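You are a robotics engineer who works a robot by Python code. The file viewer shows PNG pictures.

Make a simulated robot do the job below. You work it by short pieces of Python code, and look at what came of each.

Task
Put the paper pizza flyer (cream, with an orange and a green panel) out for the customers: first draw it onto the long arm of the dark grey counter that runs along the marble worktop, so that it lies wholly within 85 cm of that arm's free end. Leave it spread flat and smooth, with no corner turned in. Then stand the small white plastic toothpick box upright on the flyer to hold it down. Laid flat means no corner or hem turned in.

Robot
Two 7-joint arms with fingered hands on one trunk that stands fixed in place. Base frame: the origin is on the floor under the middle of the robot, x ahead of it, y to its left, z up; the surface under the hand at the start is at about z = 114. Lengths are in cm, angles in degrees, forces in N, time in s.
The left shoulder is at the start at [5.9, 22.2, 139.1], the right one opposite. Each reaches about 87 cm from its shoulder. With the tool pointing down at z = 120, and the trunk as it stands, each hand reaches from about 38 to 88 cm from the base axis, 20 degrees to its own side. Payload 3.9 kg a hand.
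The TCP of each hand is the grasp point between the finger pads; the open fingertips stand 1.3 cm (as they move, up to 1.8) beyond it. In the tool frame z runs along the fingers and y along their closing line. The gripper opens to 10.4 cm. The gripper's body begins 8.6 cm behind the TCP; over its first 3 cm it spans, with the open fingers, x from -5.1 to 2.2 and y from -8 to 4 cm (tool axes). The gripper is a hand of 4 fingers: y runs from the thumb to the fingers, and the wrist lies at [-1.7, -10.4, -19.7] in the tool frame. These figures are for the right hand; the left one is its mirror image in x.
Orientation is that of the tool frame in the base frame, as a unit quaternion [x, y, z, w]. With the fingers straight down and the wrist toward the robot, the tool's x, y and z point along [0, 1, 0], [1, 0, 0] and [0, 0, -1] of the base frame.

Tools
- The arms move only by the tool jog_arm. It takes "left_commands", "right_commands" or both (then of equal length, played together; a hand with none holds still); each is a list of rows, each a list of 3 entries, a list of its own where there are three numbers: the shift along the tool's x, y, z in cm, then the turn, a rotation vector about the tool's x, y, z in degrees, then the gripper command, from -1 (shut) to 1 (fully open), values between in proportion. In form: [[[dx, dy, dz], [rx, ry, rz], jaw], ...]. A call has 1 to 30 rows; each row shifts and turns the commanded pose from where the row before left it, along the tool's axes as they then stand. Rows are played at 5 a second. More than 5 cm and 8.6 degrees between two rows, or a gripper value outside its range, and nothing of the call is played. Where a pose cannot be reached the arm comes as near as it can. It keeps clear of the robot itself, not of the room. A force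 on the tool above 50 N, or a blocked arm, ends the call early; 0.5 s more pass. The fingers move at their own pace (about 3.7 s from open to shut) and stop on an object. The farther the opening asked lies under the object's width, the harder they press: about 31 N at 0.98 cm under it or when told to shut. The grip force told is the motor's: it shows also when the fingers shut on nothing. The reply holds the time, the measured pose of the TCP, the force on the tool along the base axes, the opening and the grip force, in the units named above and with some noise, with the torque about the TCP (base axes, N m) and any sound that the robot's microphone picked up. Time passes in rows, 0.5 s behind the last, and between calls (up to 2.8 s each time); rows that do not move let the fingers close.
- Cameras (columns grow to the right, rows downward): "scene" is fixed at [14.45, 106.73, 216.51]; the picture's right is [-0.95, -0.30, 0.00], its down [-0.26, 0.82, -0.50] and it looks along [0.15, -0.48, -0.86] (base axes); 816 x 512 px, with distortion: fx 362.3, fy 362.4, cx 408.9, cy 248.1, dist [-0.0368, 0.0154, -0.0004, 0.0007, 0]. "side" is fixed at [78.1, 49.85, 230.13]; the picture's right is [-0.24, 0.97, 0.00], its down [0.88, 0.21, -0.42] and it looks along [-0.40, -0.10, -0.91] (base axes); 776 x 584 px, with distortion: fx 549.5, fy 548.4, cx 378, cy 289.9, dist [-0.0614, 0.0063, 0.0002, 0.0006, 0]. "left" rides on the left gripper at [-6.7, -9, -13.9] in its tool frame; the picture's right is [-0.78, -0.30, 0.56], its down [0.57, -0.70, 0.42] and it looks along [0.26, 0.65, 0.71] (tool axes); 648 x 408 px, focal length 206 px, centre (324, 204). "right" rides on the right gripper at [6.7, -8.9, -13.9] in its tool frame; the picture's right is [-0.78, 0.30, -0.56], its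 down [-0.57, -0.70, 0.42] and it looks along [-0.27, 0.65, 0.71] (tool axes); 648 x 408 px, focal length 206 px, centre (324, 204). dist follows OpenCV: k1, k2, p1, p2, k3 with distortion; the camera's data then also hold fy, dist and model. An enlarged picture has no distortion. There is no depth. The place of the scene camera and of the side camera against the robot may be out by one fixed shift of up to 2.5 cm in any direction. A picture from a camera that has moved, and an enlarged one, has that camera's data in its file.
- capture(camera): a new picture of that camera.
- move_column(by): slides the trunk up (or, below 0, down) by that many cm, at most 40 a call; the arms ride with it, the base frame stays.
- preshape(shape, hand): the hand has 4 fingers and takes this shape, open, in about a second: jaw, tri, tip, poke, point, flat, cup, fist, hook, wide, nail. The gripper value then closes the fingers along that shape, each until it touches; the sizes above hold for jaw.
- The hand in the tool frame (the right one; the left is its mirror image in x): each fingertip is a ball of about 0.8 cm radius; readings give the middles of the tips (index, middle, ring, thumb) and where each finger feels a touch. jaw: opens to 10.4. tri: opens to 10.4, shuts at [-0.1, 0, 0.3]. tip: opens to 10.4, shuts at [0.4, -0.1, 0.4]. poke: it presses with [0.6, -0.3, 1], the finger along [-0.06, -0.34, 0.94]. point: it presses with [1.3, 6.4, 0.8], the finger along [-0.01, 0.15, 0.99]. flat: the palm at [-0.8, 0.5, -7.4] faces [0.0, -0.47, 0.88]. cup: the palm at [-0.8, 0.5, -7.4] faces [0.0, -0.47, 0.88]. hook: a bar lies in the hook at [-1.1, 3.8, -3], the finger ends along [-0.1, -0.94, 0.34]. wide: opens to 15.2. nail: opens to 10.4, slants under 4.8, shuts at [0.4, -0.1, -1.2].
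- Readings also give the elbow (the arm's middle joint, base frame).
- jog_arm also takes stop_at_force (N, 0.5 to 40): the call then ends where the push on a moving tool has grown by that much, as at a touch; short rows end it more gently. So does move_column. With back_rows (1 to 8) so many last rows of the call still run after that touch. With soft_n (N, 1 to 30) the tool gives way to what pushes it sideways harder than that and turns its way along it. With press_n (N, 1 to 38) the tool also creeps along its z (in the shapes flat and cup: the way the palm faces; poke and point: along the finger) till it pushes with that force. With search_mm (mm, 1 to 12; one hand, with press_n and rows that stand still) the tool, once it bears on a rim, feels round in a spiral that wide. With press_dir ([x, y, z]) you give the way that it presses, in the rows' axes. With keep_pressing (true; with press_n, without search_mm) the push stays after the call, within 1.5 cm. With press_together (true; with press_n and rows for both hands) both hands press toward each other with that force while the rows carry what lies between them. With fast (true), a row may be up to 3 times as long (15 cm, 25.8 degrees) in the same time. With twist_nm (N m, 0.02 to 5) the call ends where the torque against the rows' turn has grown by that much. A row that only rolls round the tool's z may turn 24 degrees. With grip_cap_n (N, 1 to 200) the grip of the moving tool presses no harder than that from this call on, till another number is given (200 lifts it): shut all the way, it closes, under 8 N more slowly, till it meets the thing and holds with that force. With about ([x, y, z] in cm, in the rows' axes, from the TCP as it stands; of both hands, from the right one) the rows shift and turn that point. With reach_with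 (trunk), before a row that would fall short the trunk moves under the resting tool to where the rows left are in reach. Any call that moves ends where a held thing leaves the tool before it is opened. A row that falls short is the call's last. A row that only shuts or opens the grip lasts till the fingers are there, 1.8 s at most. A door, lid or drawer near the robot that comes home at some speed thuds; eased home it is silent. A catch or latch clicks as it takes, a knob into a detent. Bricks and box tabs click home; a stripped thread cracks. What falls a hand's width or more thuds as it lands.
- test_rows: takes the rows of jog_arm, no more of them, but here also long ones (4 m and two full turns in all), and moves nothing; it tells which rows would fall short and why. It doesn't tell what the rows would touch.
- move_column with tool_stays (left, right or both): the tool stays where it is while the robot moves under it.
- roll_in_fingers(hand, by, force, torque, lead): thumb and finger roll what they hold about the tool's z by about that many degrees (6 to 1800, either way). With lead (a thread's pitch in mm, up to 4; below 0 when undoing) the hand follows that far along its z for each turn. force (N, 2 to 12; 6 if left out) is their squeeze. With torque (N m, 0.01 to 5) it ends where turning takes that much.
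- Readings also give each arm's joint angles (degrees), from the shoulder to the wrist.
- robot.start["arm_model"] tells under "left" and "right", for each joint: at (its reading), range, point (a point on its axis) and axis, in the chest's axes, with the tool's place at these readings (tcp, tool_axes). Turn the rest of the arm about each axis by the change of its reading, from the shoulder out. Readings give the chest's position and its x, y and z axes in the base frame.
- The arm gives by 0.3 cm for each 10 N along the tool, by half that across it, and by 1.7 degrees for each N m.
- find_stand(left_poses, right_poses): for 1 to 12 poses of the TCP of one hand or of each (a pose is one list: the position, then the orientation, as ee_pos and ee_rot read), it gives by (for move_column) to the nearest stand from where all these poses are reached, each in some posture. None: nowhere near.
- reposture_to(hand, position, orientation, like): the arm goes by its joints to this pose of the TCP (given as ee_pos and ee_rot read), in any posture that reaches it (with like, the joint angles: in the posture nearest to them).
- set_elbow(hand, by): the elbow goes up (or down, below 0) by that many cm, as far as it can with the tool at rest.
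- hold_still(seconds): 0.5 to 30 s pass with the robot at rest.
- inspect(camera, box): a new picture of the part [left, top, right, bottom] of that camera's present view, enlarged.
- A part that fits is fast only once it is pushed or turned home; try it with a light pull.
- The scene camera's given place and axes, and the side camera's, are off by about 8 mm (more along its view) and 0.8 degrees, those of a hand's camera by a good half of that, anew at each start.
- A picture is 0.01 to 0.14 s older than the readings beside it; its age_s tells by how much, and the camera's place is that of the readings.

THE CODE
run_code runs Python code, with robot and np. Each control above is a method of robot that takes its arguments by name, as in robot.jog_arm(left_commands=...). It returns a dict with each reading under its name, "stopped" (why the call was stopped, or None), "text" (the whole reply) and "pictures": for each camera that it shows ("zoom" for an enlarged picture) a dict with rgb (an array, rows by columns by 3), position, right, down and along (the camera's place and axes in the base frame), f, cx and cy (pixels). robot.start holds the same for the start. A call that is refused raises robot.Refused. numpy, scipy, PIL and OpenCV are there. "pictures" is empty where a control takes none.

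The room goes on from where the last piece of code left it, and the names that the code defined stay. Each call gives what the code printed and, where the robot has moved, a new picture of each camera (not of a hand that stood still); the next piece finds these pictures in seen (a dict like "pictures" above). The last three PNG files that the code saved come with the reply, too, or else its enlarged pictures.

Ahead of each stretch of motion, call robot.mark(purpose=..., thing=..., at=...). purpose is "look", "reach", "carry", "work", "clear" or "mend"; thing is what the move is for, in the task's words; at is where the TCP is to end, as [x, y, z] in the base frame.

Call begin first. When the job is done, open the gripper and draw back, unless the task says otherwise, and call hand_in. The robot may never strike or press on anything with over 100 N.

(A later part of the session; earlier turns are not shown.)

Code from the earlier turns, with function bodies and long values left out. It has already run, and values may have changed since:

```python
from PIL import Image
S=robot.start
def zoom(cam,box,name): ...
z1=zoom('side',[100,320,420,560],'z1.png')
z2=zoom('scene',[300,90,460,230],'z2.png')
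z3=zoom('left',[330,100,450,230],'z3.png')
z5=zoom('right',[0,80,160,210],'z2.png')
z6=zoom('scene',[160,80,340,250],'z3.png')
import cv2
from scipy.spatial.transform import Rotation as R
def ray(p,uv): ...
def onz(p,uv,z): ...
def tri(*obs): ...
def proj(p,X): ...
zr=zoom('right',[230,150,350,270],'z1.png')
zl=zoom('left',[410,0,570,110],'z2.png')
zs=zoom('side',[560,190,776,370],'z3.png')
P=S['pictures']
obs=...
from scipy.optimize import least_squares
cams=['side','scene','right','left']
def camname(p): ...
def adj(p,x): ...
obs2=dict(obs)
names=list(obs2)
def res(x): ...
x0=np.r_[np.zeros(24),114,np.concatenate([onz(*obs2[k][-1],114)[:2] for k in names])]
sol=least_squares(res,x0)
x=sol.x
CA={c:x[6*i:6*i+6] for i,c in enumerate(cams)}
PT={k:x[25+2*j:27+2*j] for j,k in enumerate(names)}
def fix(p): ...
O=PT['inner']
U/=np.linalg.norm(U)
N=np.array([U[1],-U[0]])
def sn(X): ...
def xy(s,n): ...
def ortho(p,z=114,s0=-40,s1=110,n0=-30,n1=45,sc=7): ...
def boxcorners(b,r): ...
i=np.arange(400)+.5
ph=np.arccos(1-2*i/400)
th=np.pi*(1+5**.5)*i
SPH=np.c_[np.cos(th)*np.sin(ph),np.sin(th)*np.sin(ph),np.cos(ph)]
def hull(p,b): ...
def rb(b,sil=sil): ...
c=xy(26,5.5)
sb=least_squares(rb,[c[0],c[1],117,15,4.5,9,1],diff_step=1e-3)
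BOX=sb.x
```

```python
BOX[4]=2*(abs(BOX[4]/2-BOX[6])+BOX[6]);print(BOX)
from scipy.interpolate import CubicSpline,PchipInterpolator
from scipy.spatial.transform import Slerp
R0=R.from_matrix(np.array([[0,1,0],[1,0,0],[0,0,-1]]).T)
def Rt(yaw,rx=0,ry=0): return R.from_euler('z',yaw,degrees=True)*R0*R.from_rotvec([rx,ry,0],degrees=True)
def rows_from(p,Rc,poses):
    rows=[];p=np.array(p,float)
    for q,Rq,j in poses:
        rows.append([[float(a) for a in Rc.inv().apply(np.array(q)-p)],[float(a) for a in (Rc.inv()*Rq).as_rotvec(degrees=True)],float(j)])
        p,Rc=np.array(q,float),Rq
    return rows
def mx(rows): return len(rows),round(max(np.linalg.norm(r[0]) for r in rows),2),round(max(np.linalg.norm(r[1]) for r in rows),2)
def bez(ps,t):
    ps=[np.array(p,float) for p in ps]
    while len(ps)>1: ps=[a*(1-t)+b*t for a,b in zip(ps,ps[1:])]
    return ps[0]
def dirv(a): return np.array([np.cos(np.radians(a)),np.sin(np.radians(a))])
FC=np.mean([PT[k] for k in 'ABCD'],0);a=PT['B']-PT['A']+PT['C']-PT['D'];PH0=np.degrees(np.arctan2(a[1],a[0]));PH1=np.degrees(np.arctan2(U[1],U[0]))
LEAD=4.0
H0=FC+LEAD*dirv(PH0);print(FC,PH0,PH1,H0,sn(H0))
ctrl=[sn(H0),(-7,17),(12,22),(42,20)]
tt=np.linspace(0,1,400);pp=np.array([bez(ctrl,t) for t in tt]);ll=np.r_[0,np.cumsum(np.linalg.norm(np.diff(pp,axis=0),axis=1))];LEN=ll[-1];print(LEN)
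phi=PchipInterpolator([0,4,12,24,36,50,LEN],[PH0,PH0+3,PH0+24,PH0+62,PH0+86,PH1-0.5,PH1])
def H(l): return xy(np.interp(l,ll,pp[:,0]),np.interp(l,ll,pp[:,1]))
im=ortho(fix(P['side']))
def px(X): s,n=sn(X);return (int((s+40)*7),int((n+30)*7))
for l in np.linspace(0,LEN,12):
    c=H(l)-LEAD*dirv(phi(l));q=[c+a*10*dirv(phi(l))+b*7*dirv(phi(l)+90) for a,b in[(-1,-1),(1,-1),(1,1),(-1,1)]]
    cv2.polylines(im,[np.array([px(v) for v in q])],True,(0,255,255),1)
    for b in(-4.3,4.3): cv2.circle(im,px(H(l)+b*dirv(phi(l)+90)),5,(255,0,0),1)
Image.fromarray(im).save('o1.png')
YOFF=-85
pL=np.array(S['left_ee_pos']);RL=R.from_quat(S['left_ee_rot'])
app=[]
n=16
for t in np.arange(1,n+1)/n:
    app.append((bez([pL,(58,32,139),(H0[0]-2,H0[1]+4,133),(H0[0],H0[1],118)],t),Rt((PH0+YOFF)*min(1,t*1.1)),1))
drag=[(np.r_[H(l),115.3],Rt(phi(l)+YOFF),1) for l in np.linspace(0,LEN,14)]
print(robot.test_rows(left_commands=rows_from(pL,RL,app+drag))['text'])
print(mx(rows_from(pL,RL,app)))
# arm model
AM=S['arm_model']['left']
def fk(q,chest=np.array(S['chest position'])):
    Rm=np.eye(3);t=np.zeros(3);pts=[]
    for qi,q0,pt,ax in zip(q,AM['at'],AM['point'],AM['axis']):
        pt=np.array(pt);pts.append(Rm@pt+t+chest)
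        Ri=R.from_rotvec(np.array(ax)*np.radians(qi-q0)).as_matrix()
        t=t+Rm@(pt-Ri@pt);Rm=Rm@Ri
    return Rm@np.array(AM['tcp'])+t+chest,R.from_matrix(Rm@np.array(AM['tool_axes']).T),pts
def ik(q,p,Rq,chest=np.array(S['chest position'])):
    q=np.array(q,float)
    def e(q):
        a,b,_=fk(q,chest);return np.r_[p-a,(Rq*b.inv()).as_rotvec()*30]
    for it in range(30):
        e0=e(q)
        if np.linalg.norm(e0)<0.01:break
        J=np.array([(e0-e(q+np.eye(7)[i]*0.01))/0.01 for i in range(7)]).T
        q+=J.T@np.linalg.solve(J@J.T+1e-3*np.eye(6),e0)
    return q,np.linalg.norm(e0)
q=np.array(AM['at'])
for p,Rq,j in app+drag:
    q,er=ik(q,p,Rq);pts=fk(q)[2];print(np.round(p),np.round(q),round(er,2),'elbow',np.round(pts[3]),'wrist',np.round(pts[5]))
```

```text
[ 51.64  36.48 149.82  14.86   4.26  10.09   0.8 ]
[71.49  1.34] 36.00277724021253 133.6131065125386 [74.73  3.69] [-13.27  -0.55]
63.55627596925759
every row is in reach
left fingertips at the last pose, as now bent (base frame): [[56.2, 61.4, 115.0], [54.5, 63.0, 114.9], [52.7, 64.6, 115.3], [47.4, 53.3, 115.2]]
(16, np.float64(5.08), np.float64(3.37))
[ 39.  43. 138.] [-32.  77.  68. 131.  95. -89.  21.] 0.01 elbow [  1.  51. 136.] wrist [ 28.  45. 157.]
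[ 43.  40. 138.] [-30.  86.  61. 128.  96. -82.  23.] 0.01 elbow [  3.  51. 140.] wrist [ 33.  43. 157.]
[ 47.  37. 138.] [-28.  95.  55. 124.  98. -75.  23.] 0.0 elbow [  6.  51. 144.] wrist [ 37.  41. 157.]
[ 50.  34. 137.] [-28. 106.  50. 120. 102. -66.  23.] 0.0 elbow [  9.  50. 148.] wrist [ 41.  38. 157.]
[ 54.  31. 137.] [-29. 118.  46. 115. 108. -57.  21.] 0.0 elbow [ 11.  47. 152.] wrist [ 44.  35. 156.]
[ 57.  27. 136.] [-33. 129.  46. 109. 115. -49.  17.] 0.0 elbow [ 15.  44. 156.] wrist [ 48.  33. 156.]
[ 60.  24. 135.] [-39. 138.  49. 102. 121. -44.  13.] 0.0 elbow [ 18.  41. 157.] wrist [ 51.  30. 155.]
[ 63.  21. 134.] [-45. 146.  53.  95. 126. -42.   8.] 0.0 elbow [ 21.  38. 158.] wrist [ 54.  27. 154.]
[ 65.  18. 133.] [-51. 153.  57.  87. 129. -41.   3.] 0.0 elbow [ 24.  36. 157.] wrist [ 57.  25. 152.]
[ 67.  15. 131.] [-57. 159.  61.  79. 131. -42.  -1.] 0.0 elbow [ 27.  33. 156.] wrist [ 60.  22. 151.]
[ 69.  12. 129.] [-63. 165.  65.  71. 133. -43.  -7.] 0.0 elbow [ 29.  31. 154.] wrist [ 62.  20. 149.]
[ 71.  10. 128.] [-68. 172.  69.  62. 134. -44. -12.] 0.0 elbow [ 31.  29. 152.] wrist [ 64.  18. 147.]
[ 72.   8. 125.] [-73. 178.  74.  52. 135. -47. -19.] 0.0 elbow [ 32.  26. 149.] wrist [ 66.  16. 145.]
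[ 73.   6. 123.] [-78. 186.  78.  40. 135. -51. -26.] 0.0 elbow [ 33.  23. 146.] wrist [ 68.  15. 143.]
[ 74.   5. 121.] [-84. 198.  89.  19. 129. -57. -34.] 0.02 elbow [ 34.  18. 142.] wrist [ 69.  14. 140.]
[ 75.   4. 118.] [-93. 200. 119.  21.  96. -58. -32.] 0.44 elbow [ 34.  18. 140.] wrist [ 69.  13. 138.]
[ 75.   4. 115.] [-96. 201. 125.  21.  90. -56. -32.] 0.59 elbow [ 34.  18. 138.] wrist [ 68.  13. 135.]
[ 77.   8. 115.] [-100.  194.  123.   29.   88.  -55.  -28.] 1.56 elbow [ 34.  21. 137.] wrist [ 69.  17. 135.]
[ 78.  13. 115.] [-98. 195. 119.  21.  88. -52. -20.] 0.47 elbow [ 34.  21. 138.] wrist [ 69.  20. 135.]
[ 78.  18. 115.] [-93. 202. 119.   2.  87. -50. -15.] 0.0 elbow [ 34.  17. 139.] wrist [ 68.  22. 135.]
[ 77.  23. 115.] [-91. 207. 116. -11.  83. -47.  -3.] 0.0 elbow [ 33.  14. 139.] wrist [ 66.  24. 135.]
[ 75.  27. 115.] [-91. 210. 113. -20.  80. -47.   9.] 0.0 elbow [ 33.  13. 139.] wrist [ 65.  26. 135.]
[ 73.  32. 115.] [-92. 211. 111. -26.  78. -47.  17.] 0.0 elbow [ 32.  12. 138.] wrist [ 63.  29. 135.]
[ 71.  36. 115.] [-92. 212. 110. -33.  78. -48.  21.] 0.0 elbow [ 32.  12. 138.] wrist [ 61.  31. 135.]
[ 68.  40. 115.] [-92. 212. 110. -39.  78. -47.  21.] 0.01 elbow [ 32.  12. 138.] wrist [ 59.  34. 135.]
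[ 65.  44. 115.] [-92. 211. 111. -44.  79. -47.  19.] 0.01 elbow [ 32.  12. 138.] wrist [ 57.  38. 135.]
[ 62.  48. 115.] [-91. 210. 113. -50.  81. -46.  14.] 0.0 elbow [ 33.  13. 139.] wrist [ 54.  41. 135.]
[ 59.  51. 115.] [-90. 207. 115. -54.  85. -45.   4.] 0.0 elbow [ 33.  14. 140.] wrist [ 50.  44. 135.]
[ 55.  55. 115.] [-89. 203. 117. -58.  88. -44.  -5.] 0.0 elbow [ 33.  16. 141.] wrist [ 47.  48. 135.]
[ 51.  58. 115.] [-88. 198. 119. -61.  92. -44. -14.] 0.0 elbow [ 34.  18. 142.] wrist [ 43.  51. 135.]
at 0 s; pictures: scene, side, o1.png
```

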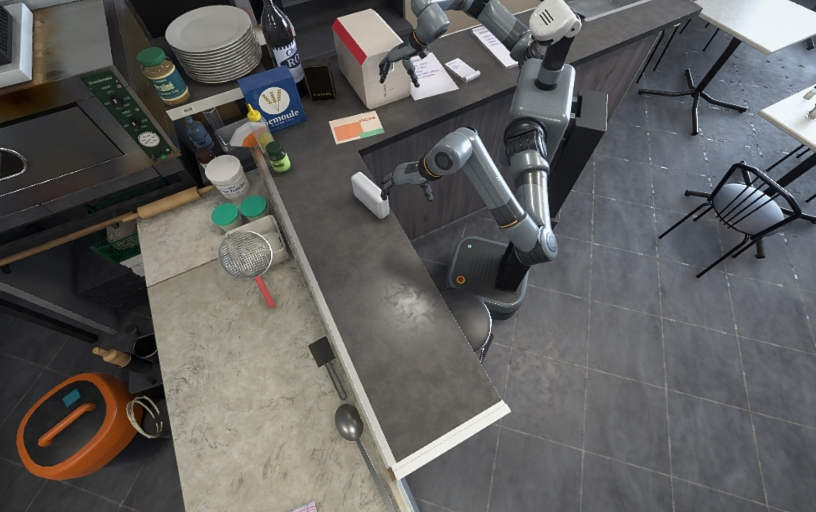

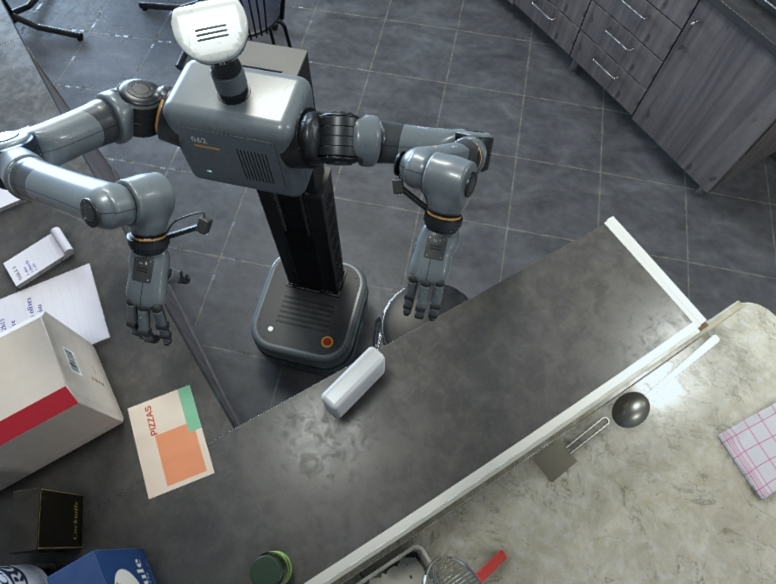

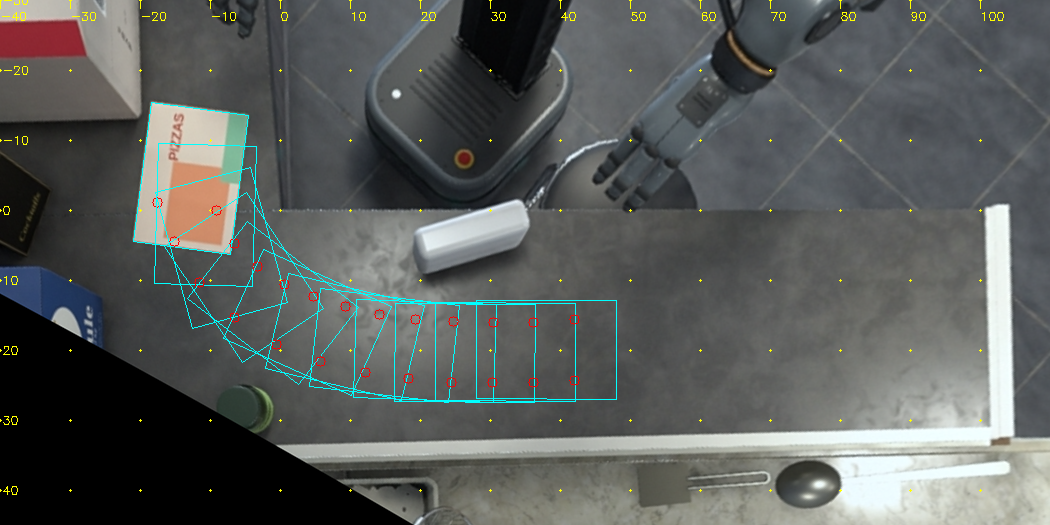

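```python
YOFF=-66;LEAD=2.6
H0=FC+LEAD*dirv(PH0)
ctrl=[sn(H0),(-6.5,16.5),(11,22.5),(40.5,20.3)]
pp=np.array([bez(ctrl,t) for t in tt]);ll=np.r_[0,np.cumsum(np.linalg.norm(np.diff(pp,axis=0),axis=1))];LEN=ll[-1];print(LEN,H0)
phi=PchipInterpolator([0,4,12,24,36,50,LEN],[PH0,PH0+3,PH0+24,PH0+62,PH0+86,PH1-0.5,PH1])
im=ortho(fix(P['side']))
for l in np.linspace(0,LEN,12):
    c=H(l)-LEAD*dirv(phi(l));q=[c+a*10*dirv(phi(l))+b*7*dirv(phi(l)+90) for a,b in[(-1,-1),(1,-1),(1,1),(-1,1)]]
    cv2.polylines(im,[np.array([px(v) for v in q])],True,(0,255,255),1)
    Rq=Rt(phi(l)+YOFF)
    for tp in[(-1.1,4.3,0),(1.1,4.3,0),(3.4,4.3,0),(0,-4.3,0)]: cv2.circle(im,px(H(l)+Rq.apply(tp)[:2]),5,(255,0,0),1)
    cv2.circle(im,px(H(l)+Rq.apply([-6.7,-9,-13.9])[:2]),5,(0,255,0),1)
    w=np.r_[H(l),115.4]+Rq.apply([1.7,-10.4,-19.7]);print(w,np.linalg.norm(w-[7,22,139]))
Image.fromarray(im).save('o1.png')
def arcpts(ps,n,ease=True):
    t=np.linspace(0,1,500);q=np.array([bez(ps,a) for a in t]);l=np.r_[0,np.cumsum(np.linalg.norm(np.diff(q,axis=0),axis=1))]
    f=prof(n) if ease else np.arange(1,n+1)/n
    return [np.array([np.interp(a*l[-1],l,q[:,i]) for i in range(q.shape[1])]) for a in f],f
def prof(n,a=3,b=3):
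    v=np.minimum(1,np.minimum((np.arange(n)+1)/a,(n-np.arange(n))/b));return np.cumsum(v)/v.sum()
def sm(x): x=np.clip(x,0,1);return x*x*(3-2*x)
JD=0.35
pts,f=arcpts([pL,(62,36,139),(H0[0],H0[1]+3,134),(H0[0],H0[1],118)],20)
app=[(p,Rt((PH0+YOFF)*sm(a*1.1)),JD) for p,a in zip(pts,f)]
rows=rows_from(pL,RL,app);print(mx(rows))
for p,Rq,j in app: print(p,p+Rq.apply([-6.7,-9,-13.9]),p+Rq.apply([1.7,-10.4,-19.7]))
drag=[(np.r_[H(l),115.3],Rt(phi(l)+YOFF),JD) for l in np.linspace(0,LEN,10)]
print(robot.test_rows(left_commands=rows_from(pL,RL,app+drag))['text'])
```

```text
62.92382644057943 [73.6   2.87]
[ 65.44   9.54 135.1 ] 59.88173448702394
[ 66.97  13.96 135.1 ] 60.634892958700945
[ 66.89  16.81 135.1 ] 60.24146656978708
[ 66.53  19.18 135.1 ] 59.722023011375725
[ 66.14  21.5  135.1 ] 59.26741413479076
[ 65.34  24.61 135.1 ] 58.52471209885531
[ 63.94  28.12 135.1 ] 57.40504973691154
[ 61.7   32.05 135.1 ] 55.74935100798465
[ 58.9  36.  135.1] 53.8964580852057
[ 55.34  40.1  135.1 ] 51.765350689164826
[ 51.37  44.14 135.1 ] 49.73719196234795
[ 47.21  48.03 135.1 ] 48.059266531027156
(20, np.float64(3.74), np.float64(2.74))
[ 35.6   45.21 137.55] [ 26.6   38.52 151.45] [ 25.2   46.92 157.25]
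[ 37.91  44.28 137.65] [ 28.87  37.63 151.55] [ 27.52  46.04 157.35]
[ 41.29  42.68 137.73] [ 32.14  36.17 151.63] [ 30.93  44.6  157.43]
[ 44.55  40.85 137.74] [ 35.25  34.57 151.64] [ 34.24  43.03 157.44]
[ 47.68  38.8  137.65] [ 38.18  32.83 151.55] [ 37.44  41.31 157.35]
[ 50.66  36.56 137.47] [ 40.95  30.96 151.37] [ 40.53  39.46 157.17]
[ 53.51  34.15 137.18] [ 43.56  28.97 151.08] [ 43.51  37.48 156.88]
[ 56.2   31.59 136.78] [ 46.02  26.86 150.68] [ 46.36  35.37 156.48]
[ 58.74  28.89 136.26] [ 48.35  24.66 150.16] [ 49.09  33.14 155.96]
[ 61.12  26.08 135.59] [ 50.53  22.35 149.49] [ 51.69  30.79 155.29]
[ 63.34  23.19 134.77] [ 52.59  19.96 148.67] [ 54.14  28.33 154.47]
[ 65.39  20.23 133.77] [ 54.52  17.47 147.67] [ 56.43  25.77 153.47]
[ 67.28  17.24 132.57] [ 56.3   14.92 146.47] [ 58.55  23.13 152.27]
[ 68.99  14.25 131.11] [ 57.94  12.31 145.01] [ 60.46  20.44 150.81]
[ 70.49  11.31 129.35] [ 59.39   9.68 143.25] [ 62.14  17.74 149.05]
[ 71.77   8.52 127.22] [ 60.64   7.1  141.12] [ 63.54  15.11 146.92]
[ 72.76   6.02 124.63] [ 61.61   4.7  138.53] [ 64.59  12.68 144.33]
[ 73.39   4.04 121.53] [ 62.24   2.73 135.43] [ 65.23  10.71 141.23]
[ 73.58   3.15 119.21] [ 62.43   1.85 133.11] [ 65.42   9.83 138.91]
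[ 73.6    2.87 118.  ] [ 62.45   1.57 131.9 ] [ 65.44   9.54 137.7 ]
left hand would fall short: row 18, 19, 20, 21 (row 18: the arm would meet the other arm; short by 2.1 cm and 0.0 degrees; another posture of the arm reaches the last pose; with reach_with the robot looks for a place from which the rows are in reach)
left fingertips at the last pose, as now bent (base frame): [[56.0, 61.9, 115.0], [53.9, 62.9, 114.9], [51.7, 63.8, 115.3], [50.3, 51.4, 115.2]]
at 0 s; pictures: scene, side, o1.png
```

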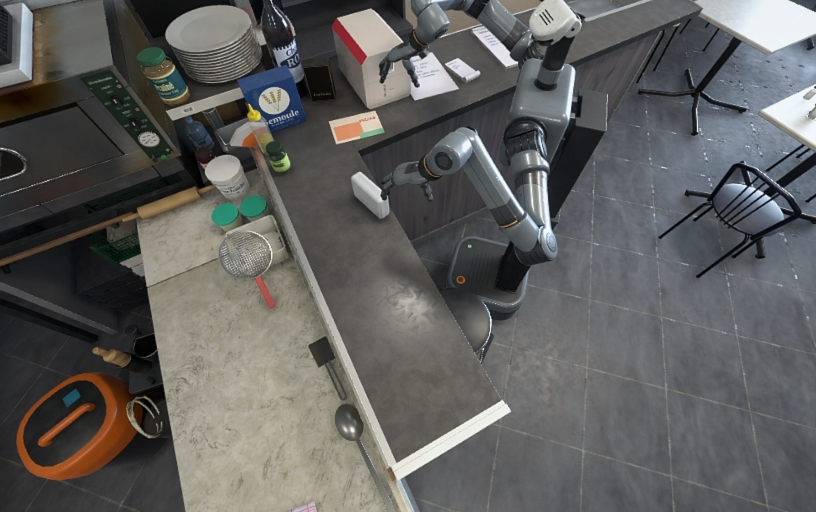

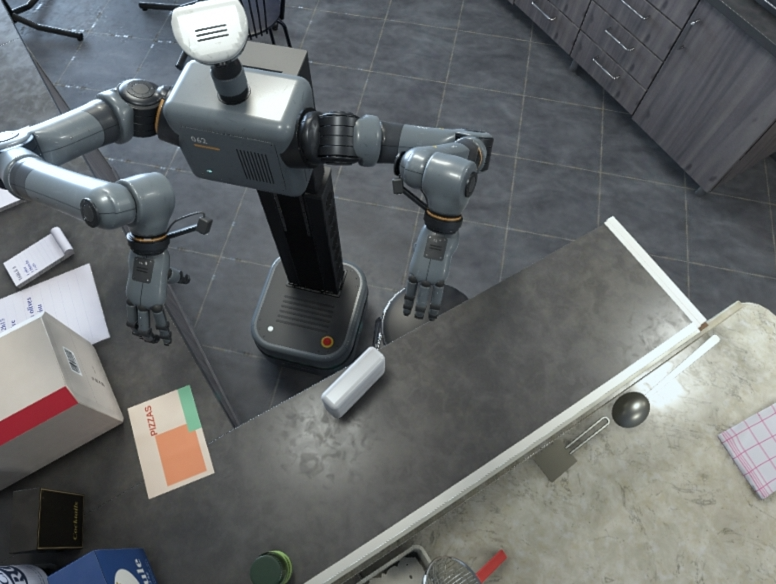

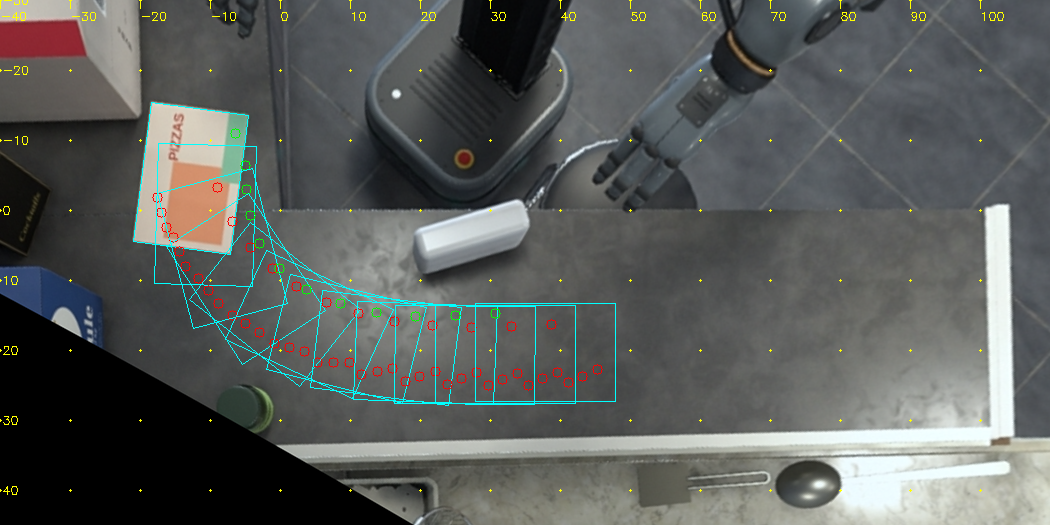

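```python
pR=np.array(S['right_ee_pos']);RR=R.from_quat(S['right_ee_rot'])
pR1=np.array([44,-8,142.])
fr=np.r_[prof(10),np.ones(10)]
appR=[(pR+(pR1-pR)*a,RR,1) for a in fr]
print(robot.test_rows(left_commands=rows_from(pL,RL,app+drag),right_commands=rows_from(pR,RR,appR+[appR[-1]]*10))['text'])
```

```text
every row is in reach
left fingertips at the last pose, as now bent (base frame): [[56.0, 61.9, 115.0], [53.9, 62.9, 114.9], [51.7, 63.8, 115.3], [50.3, 51.4, 115.2]]
right fingertips at the last pose, as now bent (base frame): [[49.8, -6.9, 141.8], [49.9, -9.2, 141.7], [49.8, -11.6, 142.1], [37.9, -8.1, 142.0]]
at 0 s; pictures: scene, side
```

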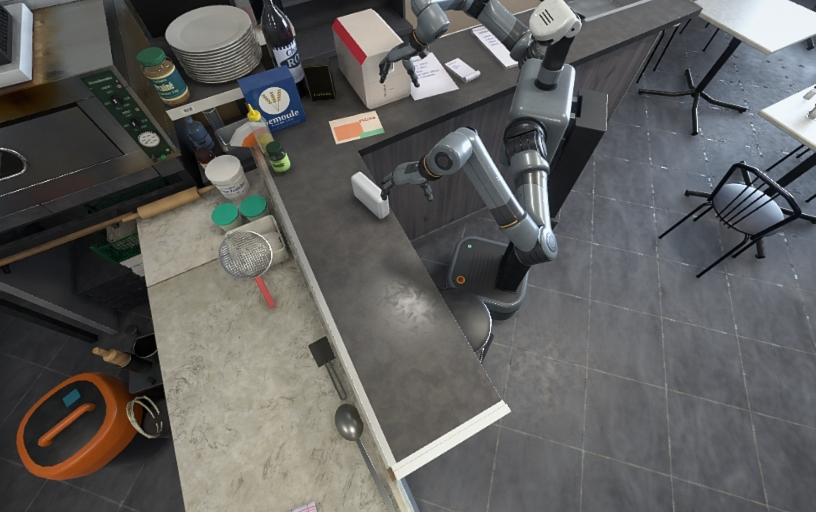

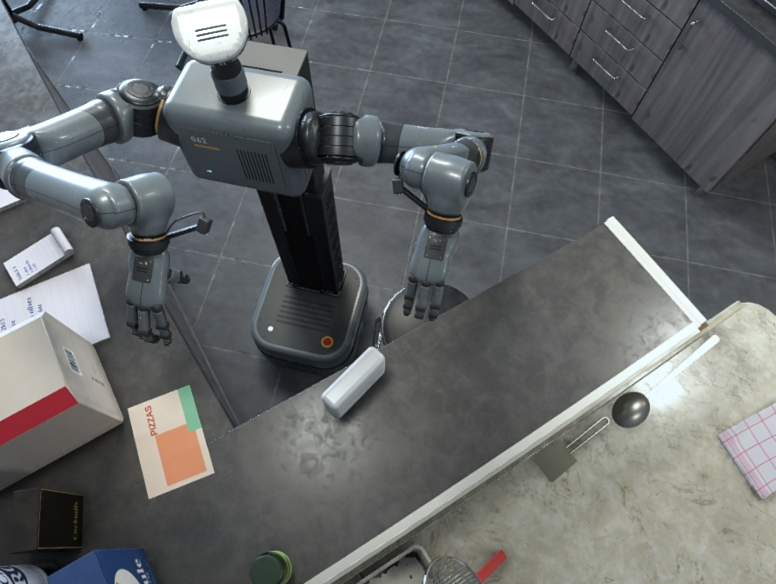

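```python
robot.mark(purpose='reach',thing='paper pizza flyer',at=[float(H0[0]),float(H0[1]),115.5])
r=robot.jog_arm(left_commands=rows_from(pL,RL,app),right_commands=rows_from(pR,RR,appR))
print(r['text'])
```

```text
t: 5.3
left_ee_pos: [73.34, 2.81, 118.02]
left_ee_rot: [0.866, 0.5, 0.001, -0.001]
left_force: [0.5, -0.1, 0.7]
left_torque: [-0.04, -0.04, -0.01]
left_width: 6.88
left_finger_force: 0.0
left_shape: jaw
left_fingertips: [[-1.14, 4.33, 0.42], [1.07, 4.29, 0.42], [3.19, 4.22, -0.06], [-0.06, -4.35, 0.28]]
left_joint angles: [68.5, 31.1, -53.8, 72.0, 58.3, -62.7, 20.8]
left_elbow: [36.26, 29.1, 132.76]
right_ee_pos: [43.91, -8.02, 142.13]
right_ee_rot: [0.706, 0.708, 0.001, 0.0]
right_force: [0.9, -0.5, -1.1]
right_torque: [0.03, 0.0, 0.0]
right_width: 10.35
right_finger_force: 0.1
right_shape: jaw
right_fingertips: [[1.25, 5.85, 0.32], [-1.08, 6.03, 0.37], [-3.51, 6.0, 0.05], [0.02, -5.94, 0.07]]
right_joint angles: [98.0, 72.6, -52.0, 115.7, -92.0, 96.9, -114.7]
right_elbow: [26.84, -41.91, 151.87]
left joints allow a turn about the tool's z of: [40.0, -90.0]
right joints allow a turn about the tool's z of: [310.0, -50.0]
trunk travel left (down, up): [-84.0, 10.0]
chest position: [0.01, -0.03, 138.74]
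chest axes: [[1.0, 0.0, -0.0001], [0.0, 1.0, -0.0001], [0.0001, 0.0001, 1.0]]
at 5 s; pictures: scene, right, left, side
```

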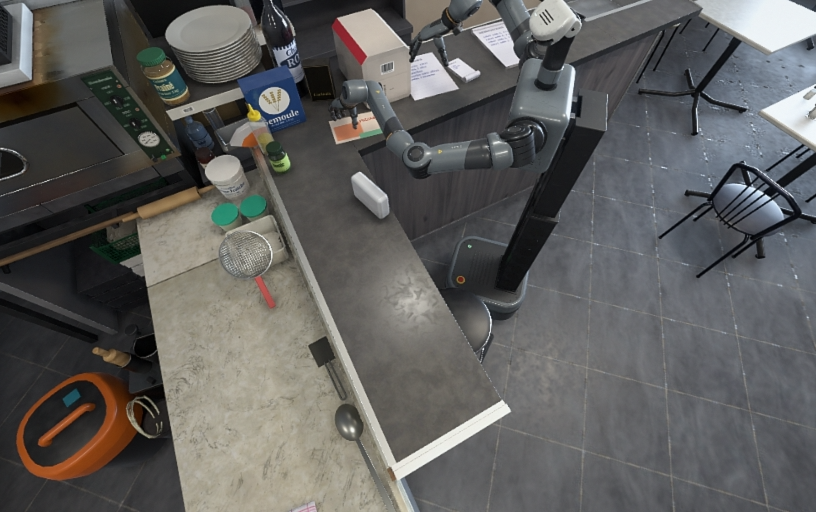

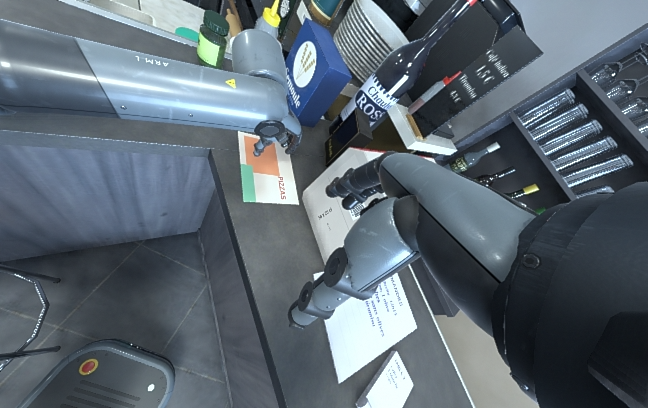

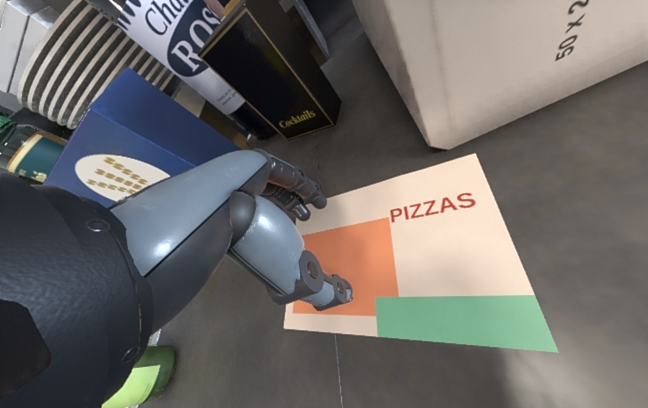

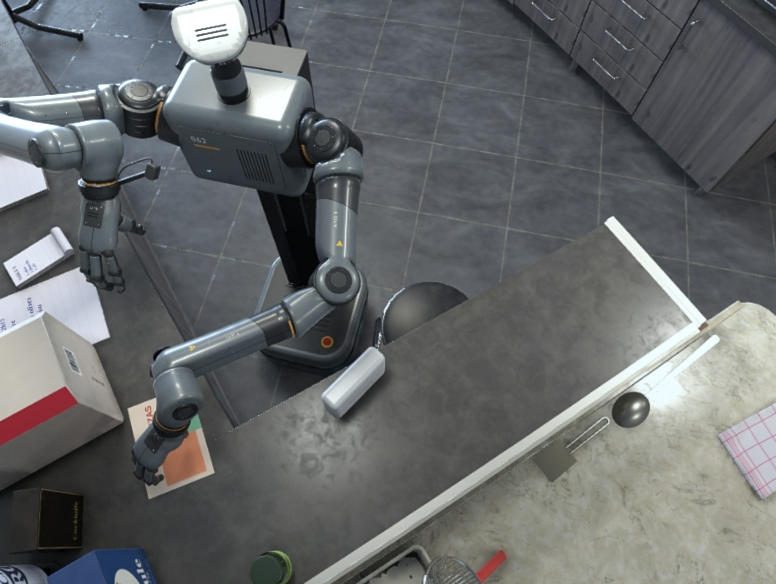

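```python
pl=seen['left']
for k,uv in dict(A=(558,352),B=(284,328),D=(476,153.5)).items(): print(k,onz(pl,uv,114),PT[k])
pc=np.array(r['left_ee_pos']);Rc=R.from_quat(r['left_ee_rot'])
for t in r['left_fingertips']:
    w=pc+Rc.apply(t);d=w[:2]-FC;print(w,d@dirv(PH0),d@dirv(PH0+90))
q=np.array(r['left_joint angles']);print(fk(q)[0],[np.round(a) for a in fk(q)[2]])
for p,Rq,j in drag:
    q,er=ik(q,p,Rq);pts=fk(q)[2];print(np.round(p),np.round(q),round(er,2),'elbow',np.round(pts[3]),np.round(pts[4]),'wrist',np.round(pts[5]))
zoom('scene',[300,60,520,230],'z1.png');zoom('left',[250,140,410,340],'z2.png');
```

```text
A [ 59.26   0.66 114.  ] [59.3   1.09]
B [ 75.23  12.28 114.  ] [75.47 12.85]
D [ 67.38 -10.55 114.  ] [ 67.53 -10.15]
[ 76.52  -0.34 117.59] 3.076762441714663 -4.314685514524703
[ 77.59   1.59 117.6 ] 5.079443346450695 -3.3793073117507815
[ 78.59   3.46 118.09] 6.986647954625055 -2.4539810387979952
[ 69.54   4.93 117.74] 0.5327925483547595 4.053965837529572
[ 73.39   2.86 118.05] [array([  7.,  15., 139.]), array([  9.,  22., 140.]), array([ 17.,  25., 138.]), array([ 36.,  29., 133.]), array([ 46.,  23., 133.]), array([ 65.,   9., 138.]), array([ 68.,   8., 133.])]
[ 74.   3. 115.] [ 67.  30. -55.  70.  57. -60.  20.] 0.0 elbow [ 36.  29. 132.] [ 45.  22. 132.] wrist [ 65.  10. 135.]
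[ 76.   9. 115.] [ 66.  33. -54.  67.  56. -60.  23.] 0.0 elbow [ 36.  30. 132.] [ 46.  25. 132.] wrist [ 67.  15. 135.]
[ 77.  16. 115.] [ 64.  37. -54.  68.  46. -64.  43.] 0.0 elbow [ 35.  32. 132.] [ 45.  28. 131.] wrist [ 67.  18. 135.]
[ 77.  23. 115.] [ 62.  40. -54.  69.  38. -73.  64.] 0.0 elbow [ 34.  34. 132.] [ 45.  30. 131.] wrist [ 66.  21. 135.]
[ 74.  30. 115.] [ 59.  45. -52.  72.  35. -82.  77.] 0.0 elbow [ 33.  36. 131.] [ 43.  33. 131.] wrist [ 65.  24. 135.]
[ 71.  36. 115.] [ 55.  50. -48.  76.  35. -89.  85.] 0.0 elbow [ 31.  39. 131.] [ 41.  36. 131.] wrist [ 64.  29. 135.]
[ 67.  42. 115.] [ 48.  58. -44.  83.  36. -92.  90.] 0.0 elbow [ 27.  43. 131.] [ 38.  40. 131.] wrist [ 61.  33. 135.]
[ 63.  47. 115.] [ 40.  67. -39.  91.  38. -92.  92.] 0.0 elbow [ 23.  46. 132.] [ 34.  44. 131.] wrist [ 57.  38. 135.]
[ 58.  52. 115.] [ 28.  77. -32.  98.  43. -87.  92.] 0.0 elbow [ 18.  49. 134.] [ 29.  48. 133.] wrist [ 52.  43. 135.]
[ 53.  57. 115.] [ 13.  89. -24. 104.  49. -78.  93.] 0.0 elbow [ 12.  51. 138.] [ 23.  50. 136.] wrist [ 47.  48. 135.]
z1.png (510, 816, 3) {'position': array([ 14.45, 106.73, 216.51]), 'right': array([-0.95, -0.3 ,  0.  ]), 'down': array([-0.26,  0.82, -0.5 ]), 'along': array([ 0.15, -0.48, -0.86]), 'f': 1073.9, 'cx': 405.0, 'cy': 563.6, 'age_s': 0.051}
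z2.png (408, 648, 3) {'position': array([ 62.19,   1.52, 131.93]), 'right': array([-0.65, -0.52, -0.56]), 'down': array([-0.32,  0.85, -0.42]), 'along': array([ 0.69, -0.09, -0.71]), 'f': 420.2, 'cx': 311.8, 'cy': 130.6, 'age_s': 0.03}
at 5 s; pictures: z1.png, z2.png
```

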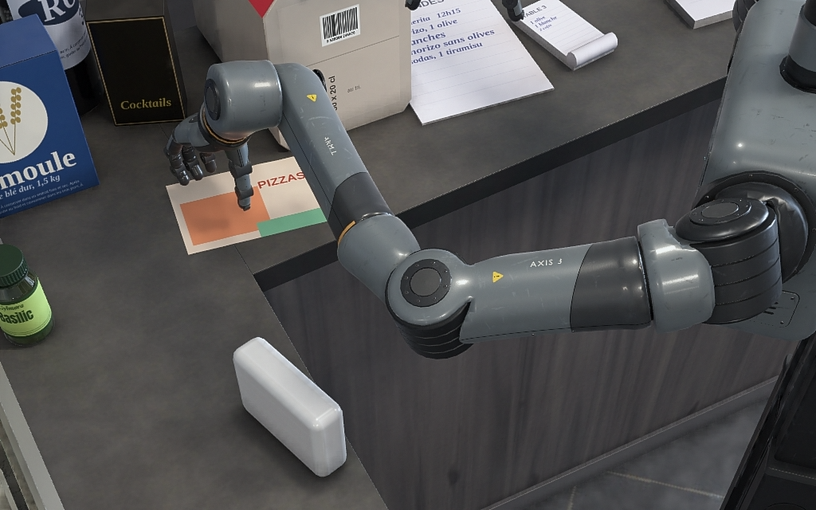

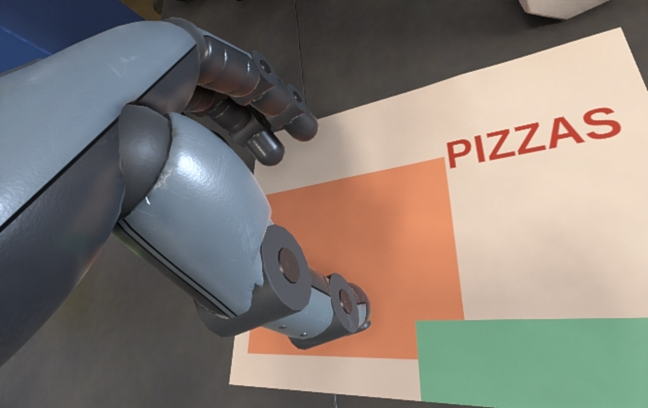

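```python
def cur(r): return np.array(r['left_ee_pos']),R.from_quat(r['left_ee_rot'])
def show(r): print('\n'.join(l for l in r['text'].split('\n') if not l.startswith(('right','chest axes','trunk'))),'\nstopped:',r['stopped'])
RX=-0.9
pc,Rc=cur(r)
poses=[(np.r_[73.45,2.6,z],Rt(PH0+YOFF,RX),JD) for z in [117.3,116.6,116.1,115.8,115.55,115.35,115.15,115.0,114.85,114.7]]
r=robot.jog_arm(left_commands=rows_from(pc,Rc,poses),stop_at_force=3)
show(r)
zoom('left',[250,140,410,340],'z2.png');
```

```text
t: 7.6
left_ee_pos: [73.64, 2.52, 115.39]
left_ee_rot: [0.866, 0.5, 0.004, 0.006]
left_force: [0.3, -0.5, 1.4]
left_torque: [0.03, 0.09, 0.01]
left_width: 7.23
left_finger_force: 0.0
left_shape: jaw
left_fingertips: [[-1.14, 4.33, 0.42], [1.07, 4.29, 0.42], [3.19, 4.22, -0.06], [-0.06, -4.35, 0.28]]
left_joint angles: [66.2, 29.9, -54.7, 71.0, 56.1, -59.2, 20.9]
left_elbow: [35.95, 28.87, 131.46]
left joints allow a turn about the tool's z of: [40.0, -90.0]
chest position: [0.02, -0.05, 138.74]
stopped in row 8 (left hand): the force on the tool changed by as much as was asked; the commanded pose now lies on the row's line, as far along as the tool got 
stopped: stopped in row 8 (left hand): the force on the tool changed by as much as was asked; the commanded pose now lies on the row's line, as far along as the tool got
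z2.png (408, 648, 3) {'position': array([ 62.28,   1.34, 128.97]), 'right': array([-0.64, -0.53, -0.56]), 'down': array([-0.32,  0.84, -0.44]), 'along': array([ 0.7, -0.1, -0.7]), 'f': 420.2, 'cx': 311.8, 'cy': 130.6, 'age_s': 0.022}
at 8 s; pictures: scene, left, side, z2.png
```

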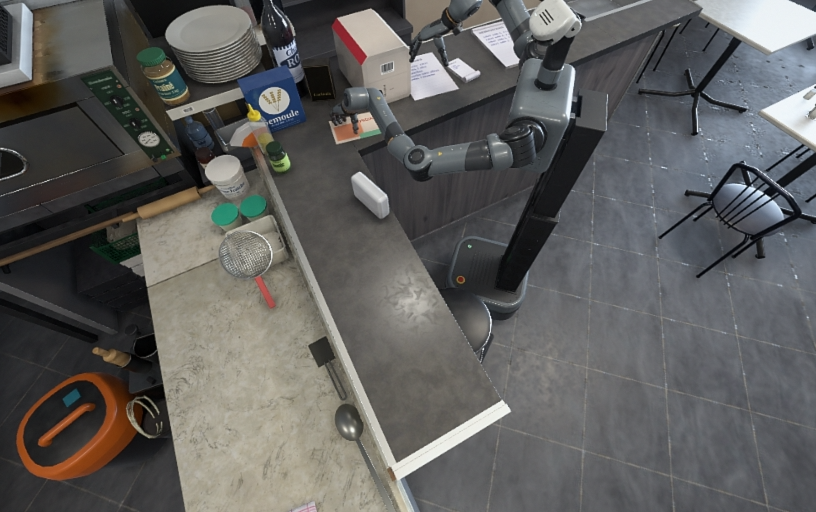

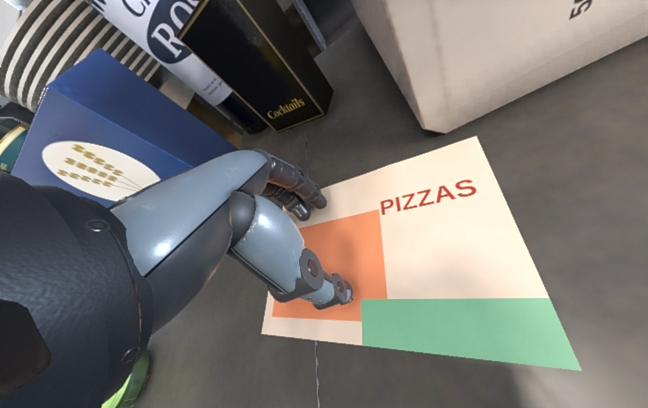

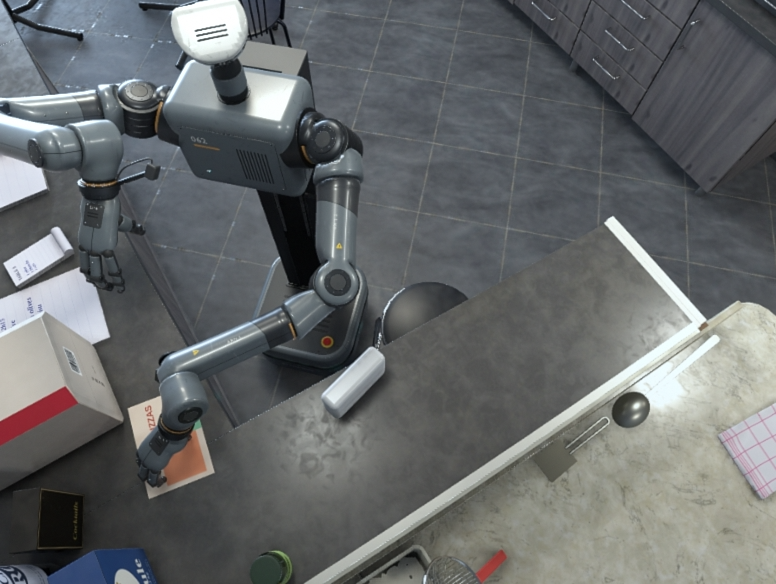

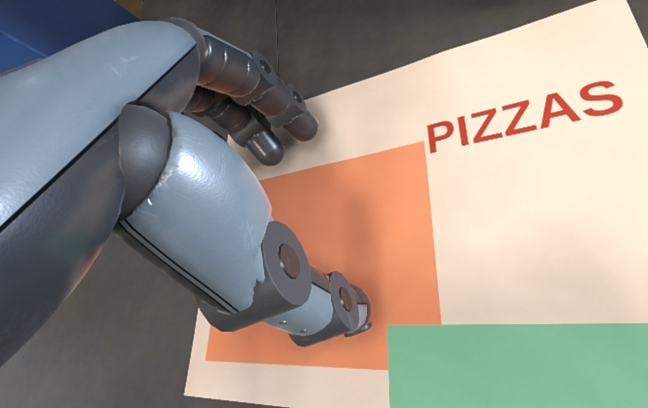

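```python
HE=H(LEN)
robot.mark(purpose='work',thing='paper pizza flyer',at=[float(HE[0]),float(HE[1]),115.3])
RX=-0.4
rows=[[[0,0,0],[0.5,0,0],JD]]+[[[0,0,0],[0,0,0],JD]]*4
r=robot.jog_arm(left_commands=rows,press_n=5,keep_pressing=True)
show(r)
zoom('left',[250,140,410,340],'z2.png');
```

```text
t: 9.1
left_ee_pos: [73.59, 2.48, 115.36]
left_ee_rot: [0.866, 0.5, -0.001, 0.005]
left_force: [-0.3, 0.2, 4.8]
left_mean force: [-0.25, -0.01, 4.27]
left_still pressing with: 5
left_torque: [0.06, 0.1, 0.0]
left_width: 6.59
left_finger_force: 1.2
left_shape: jaw
left_fingertips: [[-1.0, 3.83, 0.39], [1.09, 3.88, 0.37], [3.31, 3.51, -0.01], [0.02, -4.26, 0.4]]
left_touch: [-, -, -, [-0.34, -4.85, 1.21]]
left_joint angles: [66.5, 29.5, -54.6, 70.1, 56.9, -59.5, 20.4]
left_elbow: [35.86, 28.37, 131.73]
left joints allow a turn about the tool's z of: [40.0, -80.0]
chest position: [-0.1, -0.04, 138.7] 
stopped: None
z2.png (408, 648, 3) {'position': array([ 62.43,   1.43, 129.13]), 'right': array([-0.64, -0.53, -0.55]), 'down': array([-0.32,  0.84, -0.43]), 'along': array([ 0.7 , -0.1 , -0.71]), 'f': 420.2, 'cx': 311.8, 'cy': 130.6, 'age_s': 0.022}
at 9 s; pictures: scene, left, side, z2.png
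```

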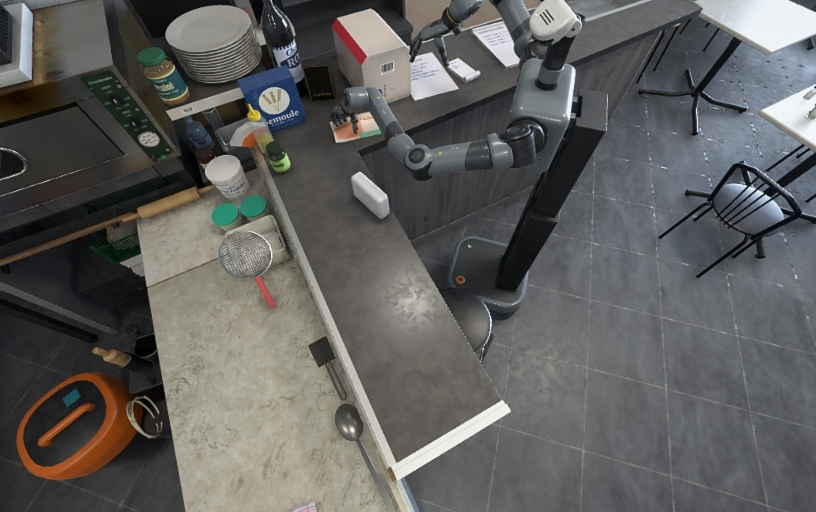

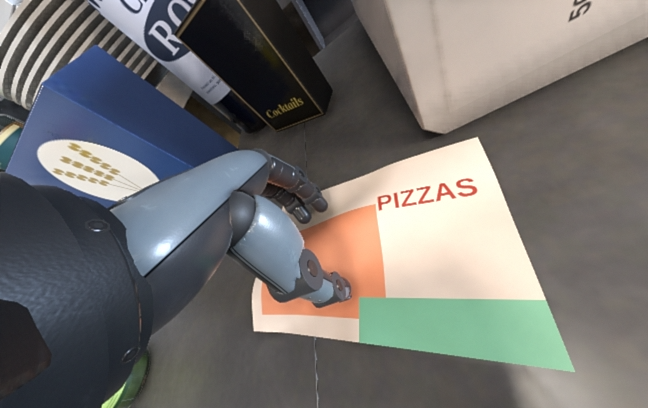

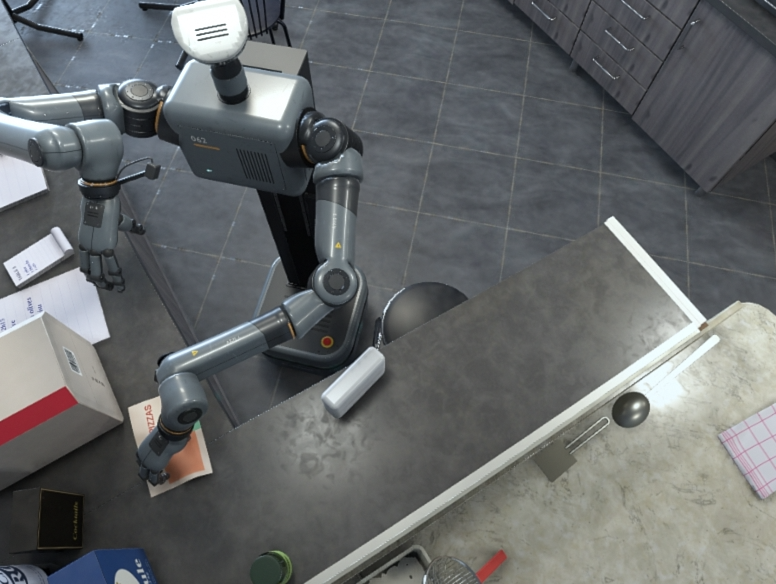

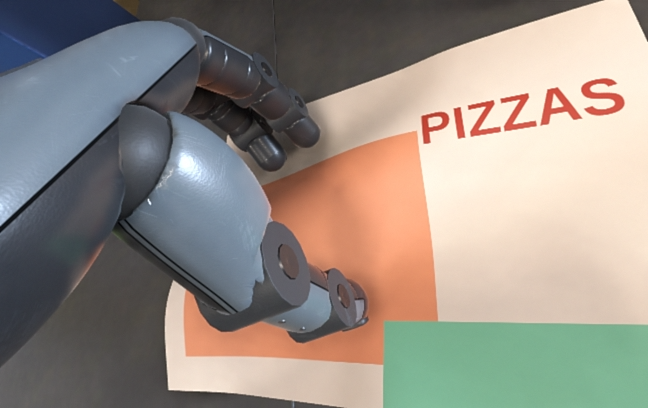

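```python
zoom('scene',[310,90,410,160],'z1.png');zoom('side',[110,380,240,510],'z2.png');zoom('right',[215,115,325,215],'z3.png');
```

```text
z1.png (510, 816, 3) {'position': array([ 14.45, 106.73, 216.51]), 'right': array([-0.95, -0.3 ,  0.  ]), 'down': array([-0.26,  0.82, -0.5 ]), 'along': array([ 0.15, -0.48, -0.86]), 'f': 2596.6, 'cx': 761.9, 'cy': 1142.5, 'age_s': 0.043}
z2.png (584, 776, 3) {'position': array([ 78.1 ,  49.85, 230.13]), 'right': array([-0.24,  0.97,  0.  ]), 'down': array([ 0.88,  0.21, -0.42]), 'along': array([-0.4 , -0.1 , -0.91]), 'f': 2369.0, 'cx': 1280.0, 'cy': -391.4, 'age_s': 0.05}
z3.png (408, 648, 3) {'position': array([ 34.71,  -1.21, 156.17]), 'right': array([ 0.3 , -0.78,  0.56]), 'down': array([-0.7 , -0.57, -0.42]), 'along': array([ 0.65, -0.27, -0.71]), 'f': 840.3, 'cx': 544.3, 'cy': 363.1, 'age_s': 0.032}
at 9 s; pictures: z1.png, z2.png, z3.png
```

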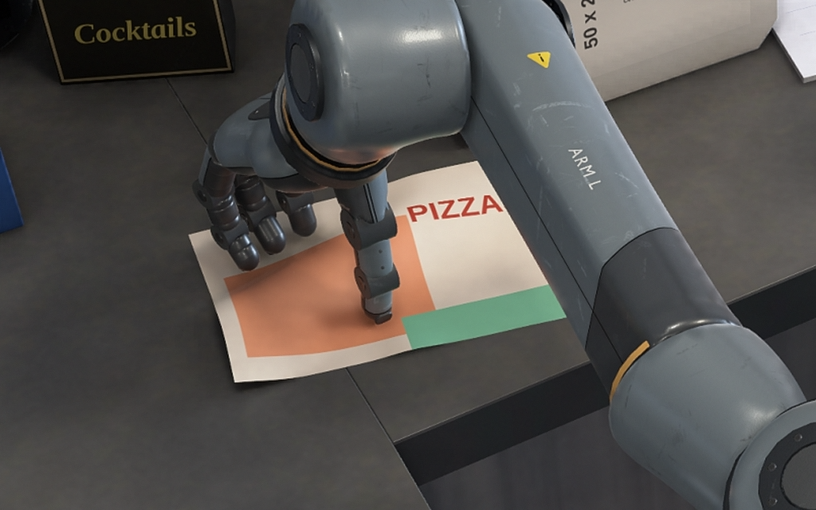

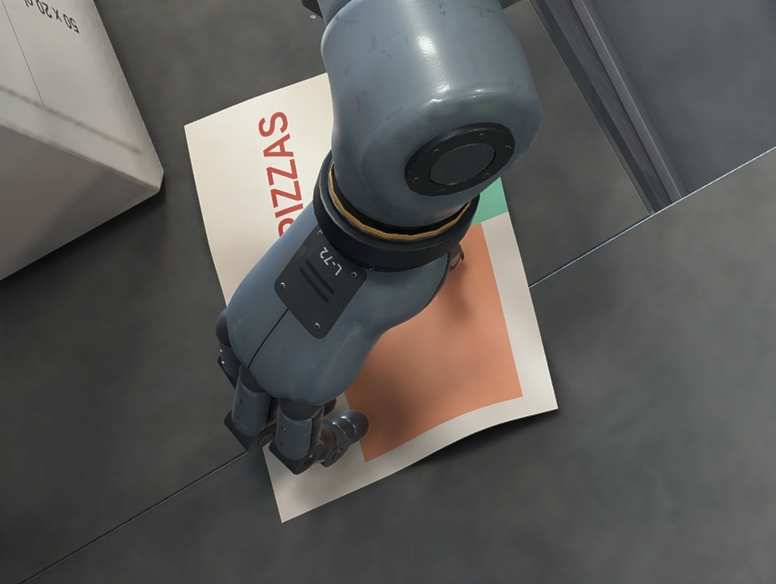

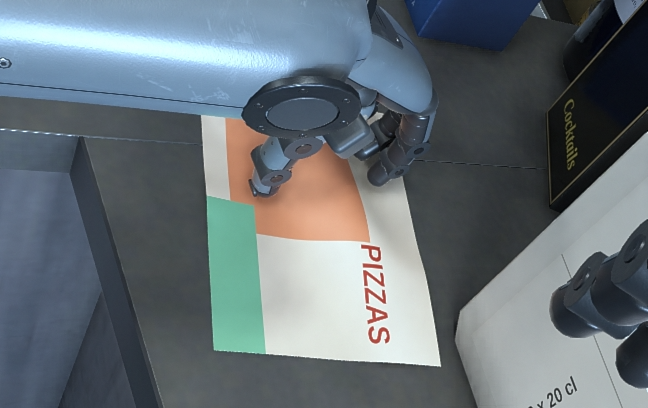

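```python
JD=0.47
pc,_=cur(r);Rc=Rt(PH0+YOFF,RX)
off=pc[:2]-H(0)
L1=14
ls=np.r_[0,0,prof(12,4,3)*L1]
poses=[(np.r_[H(l)+off*(1-l/L1),pc[2]],Rt(phi(l)+YOFF,RX),JD) for l in ls]
rows=rows_from(pc,Rc,poses);print(mx(rows))
r=robot.jog_arm(left_commands=rows,press_n=4,keep_pressing=True)
show(r)
zoom('scene',[290,90,410,190],'z1.png');zoom('side',[120,400,280,550],'z2.png');
```

```text
(14, np.float64(1.51), np.float64(4.6))
t: 12.8
left_ee_pos: [77.18, 16.17, 115.26]
left_ee_rot: [0.706, 0.708, 0.001, 0.003]
left_force: [-0.3, -0.6, 4.7]
left_still pressing with: 4
left_torque: [-0.03, 0.05, 0.02]
left_width: 6.63
left_finger_force: 0.4
left_shape: jaw
left_fingertips: [[-1.0, 3.83, 0.39], [1.1, 3.78, 0.4], [3.21, 3.46, 0.02], [-0.01, -4.09, 0.28]]
left_touch: [-, -, -, [-0.39, -4.71, 1.38]]
left_joint angles: [62.8, 36.2, -51.7, 67.9, 44.3, -64.6, 42.6]
left_elbow: [34.59, 32.19, 131.3]
left joints allow a turn about the tool's z of: [50.0, -60.0]
chest position: [-0.09, -0.09, 138.7] 
stopped: None
z1.png (510, 816, 3) {'position': array([ 14.45, 106.73, 216.51]), 'right': array([-0.95, -0.3 ,  0.  ]), 'down': array([-0.26,  0.82, -0.5 ]), 'along': array([ 0.15, -0.48, -0.86]), 'f': 1820.7, 'cx': 707.2, 'cy': 802.0, 'age_s': 0.052}
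z2.png (584, 776, 3) {'position': array([ 78.1 ,  49.85, 230.13]), 'right': array([-0.24,  0.97,  0.  ]), 'down': array([ 0.88,  0.21, -0.42]), 'along': array([-0.4 , -0.1 , -0.91]), 'f': 2040.1, 'cx': 1063.7, 'cy': -411.7, 'age_s': 0.025}
at 13 s; pictures: scene, left, side, z1.png, z2.png
```

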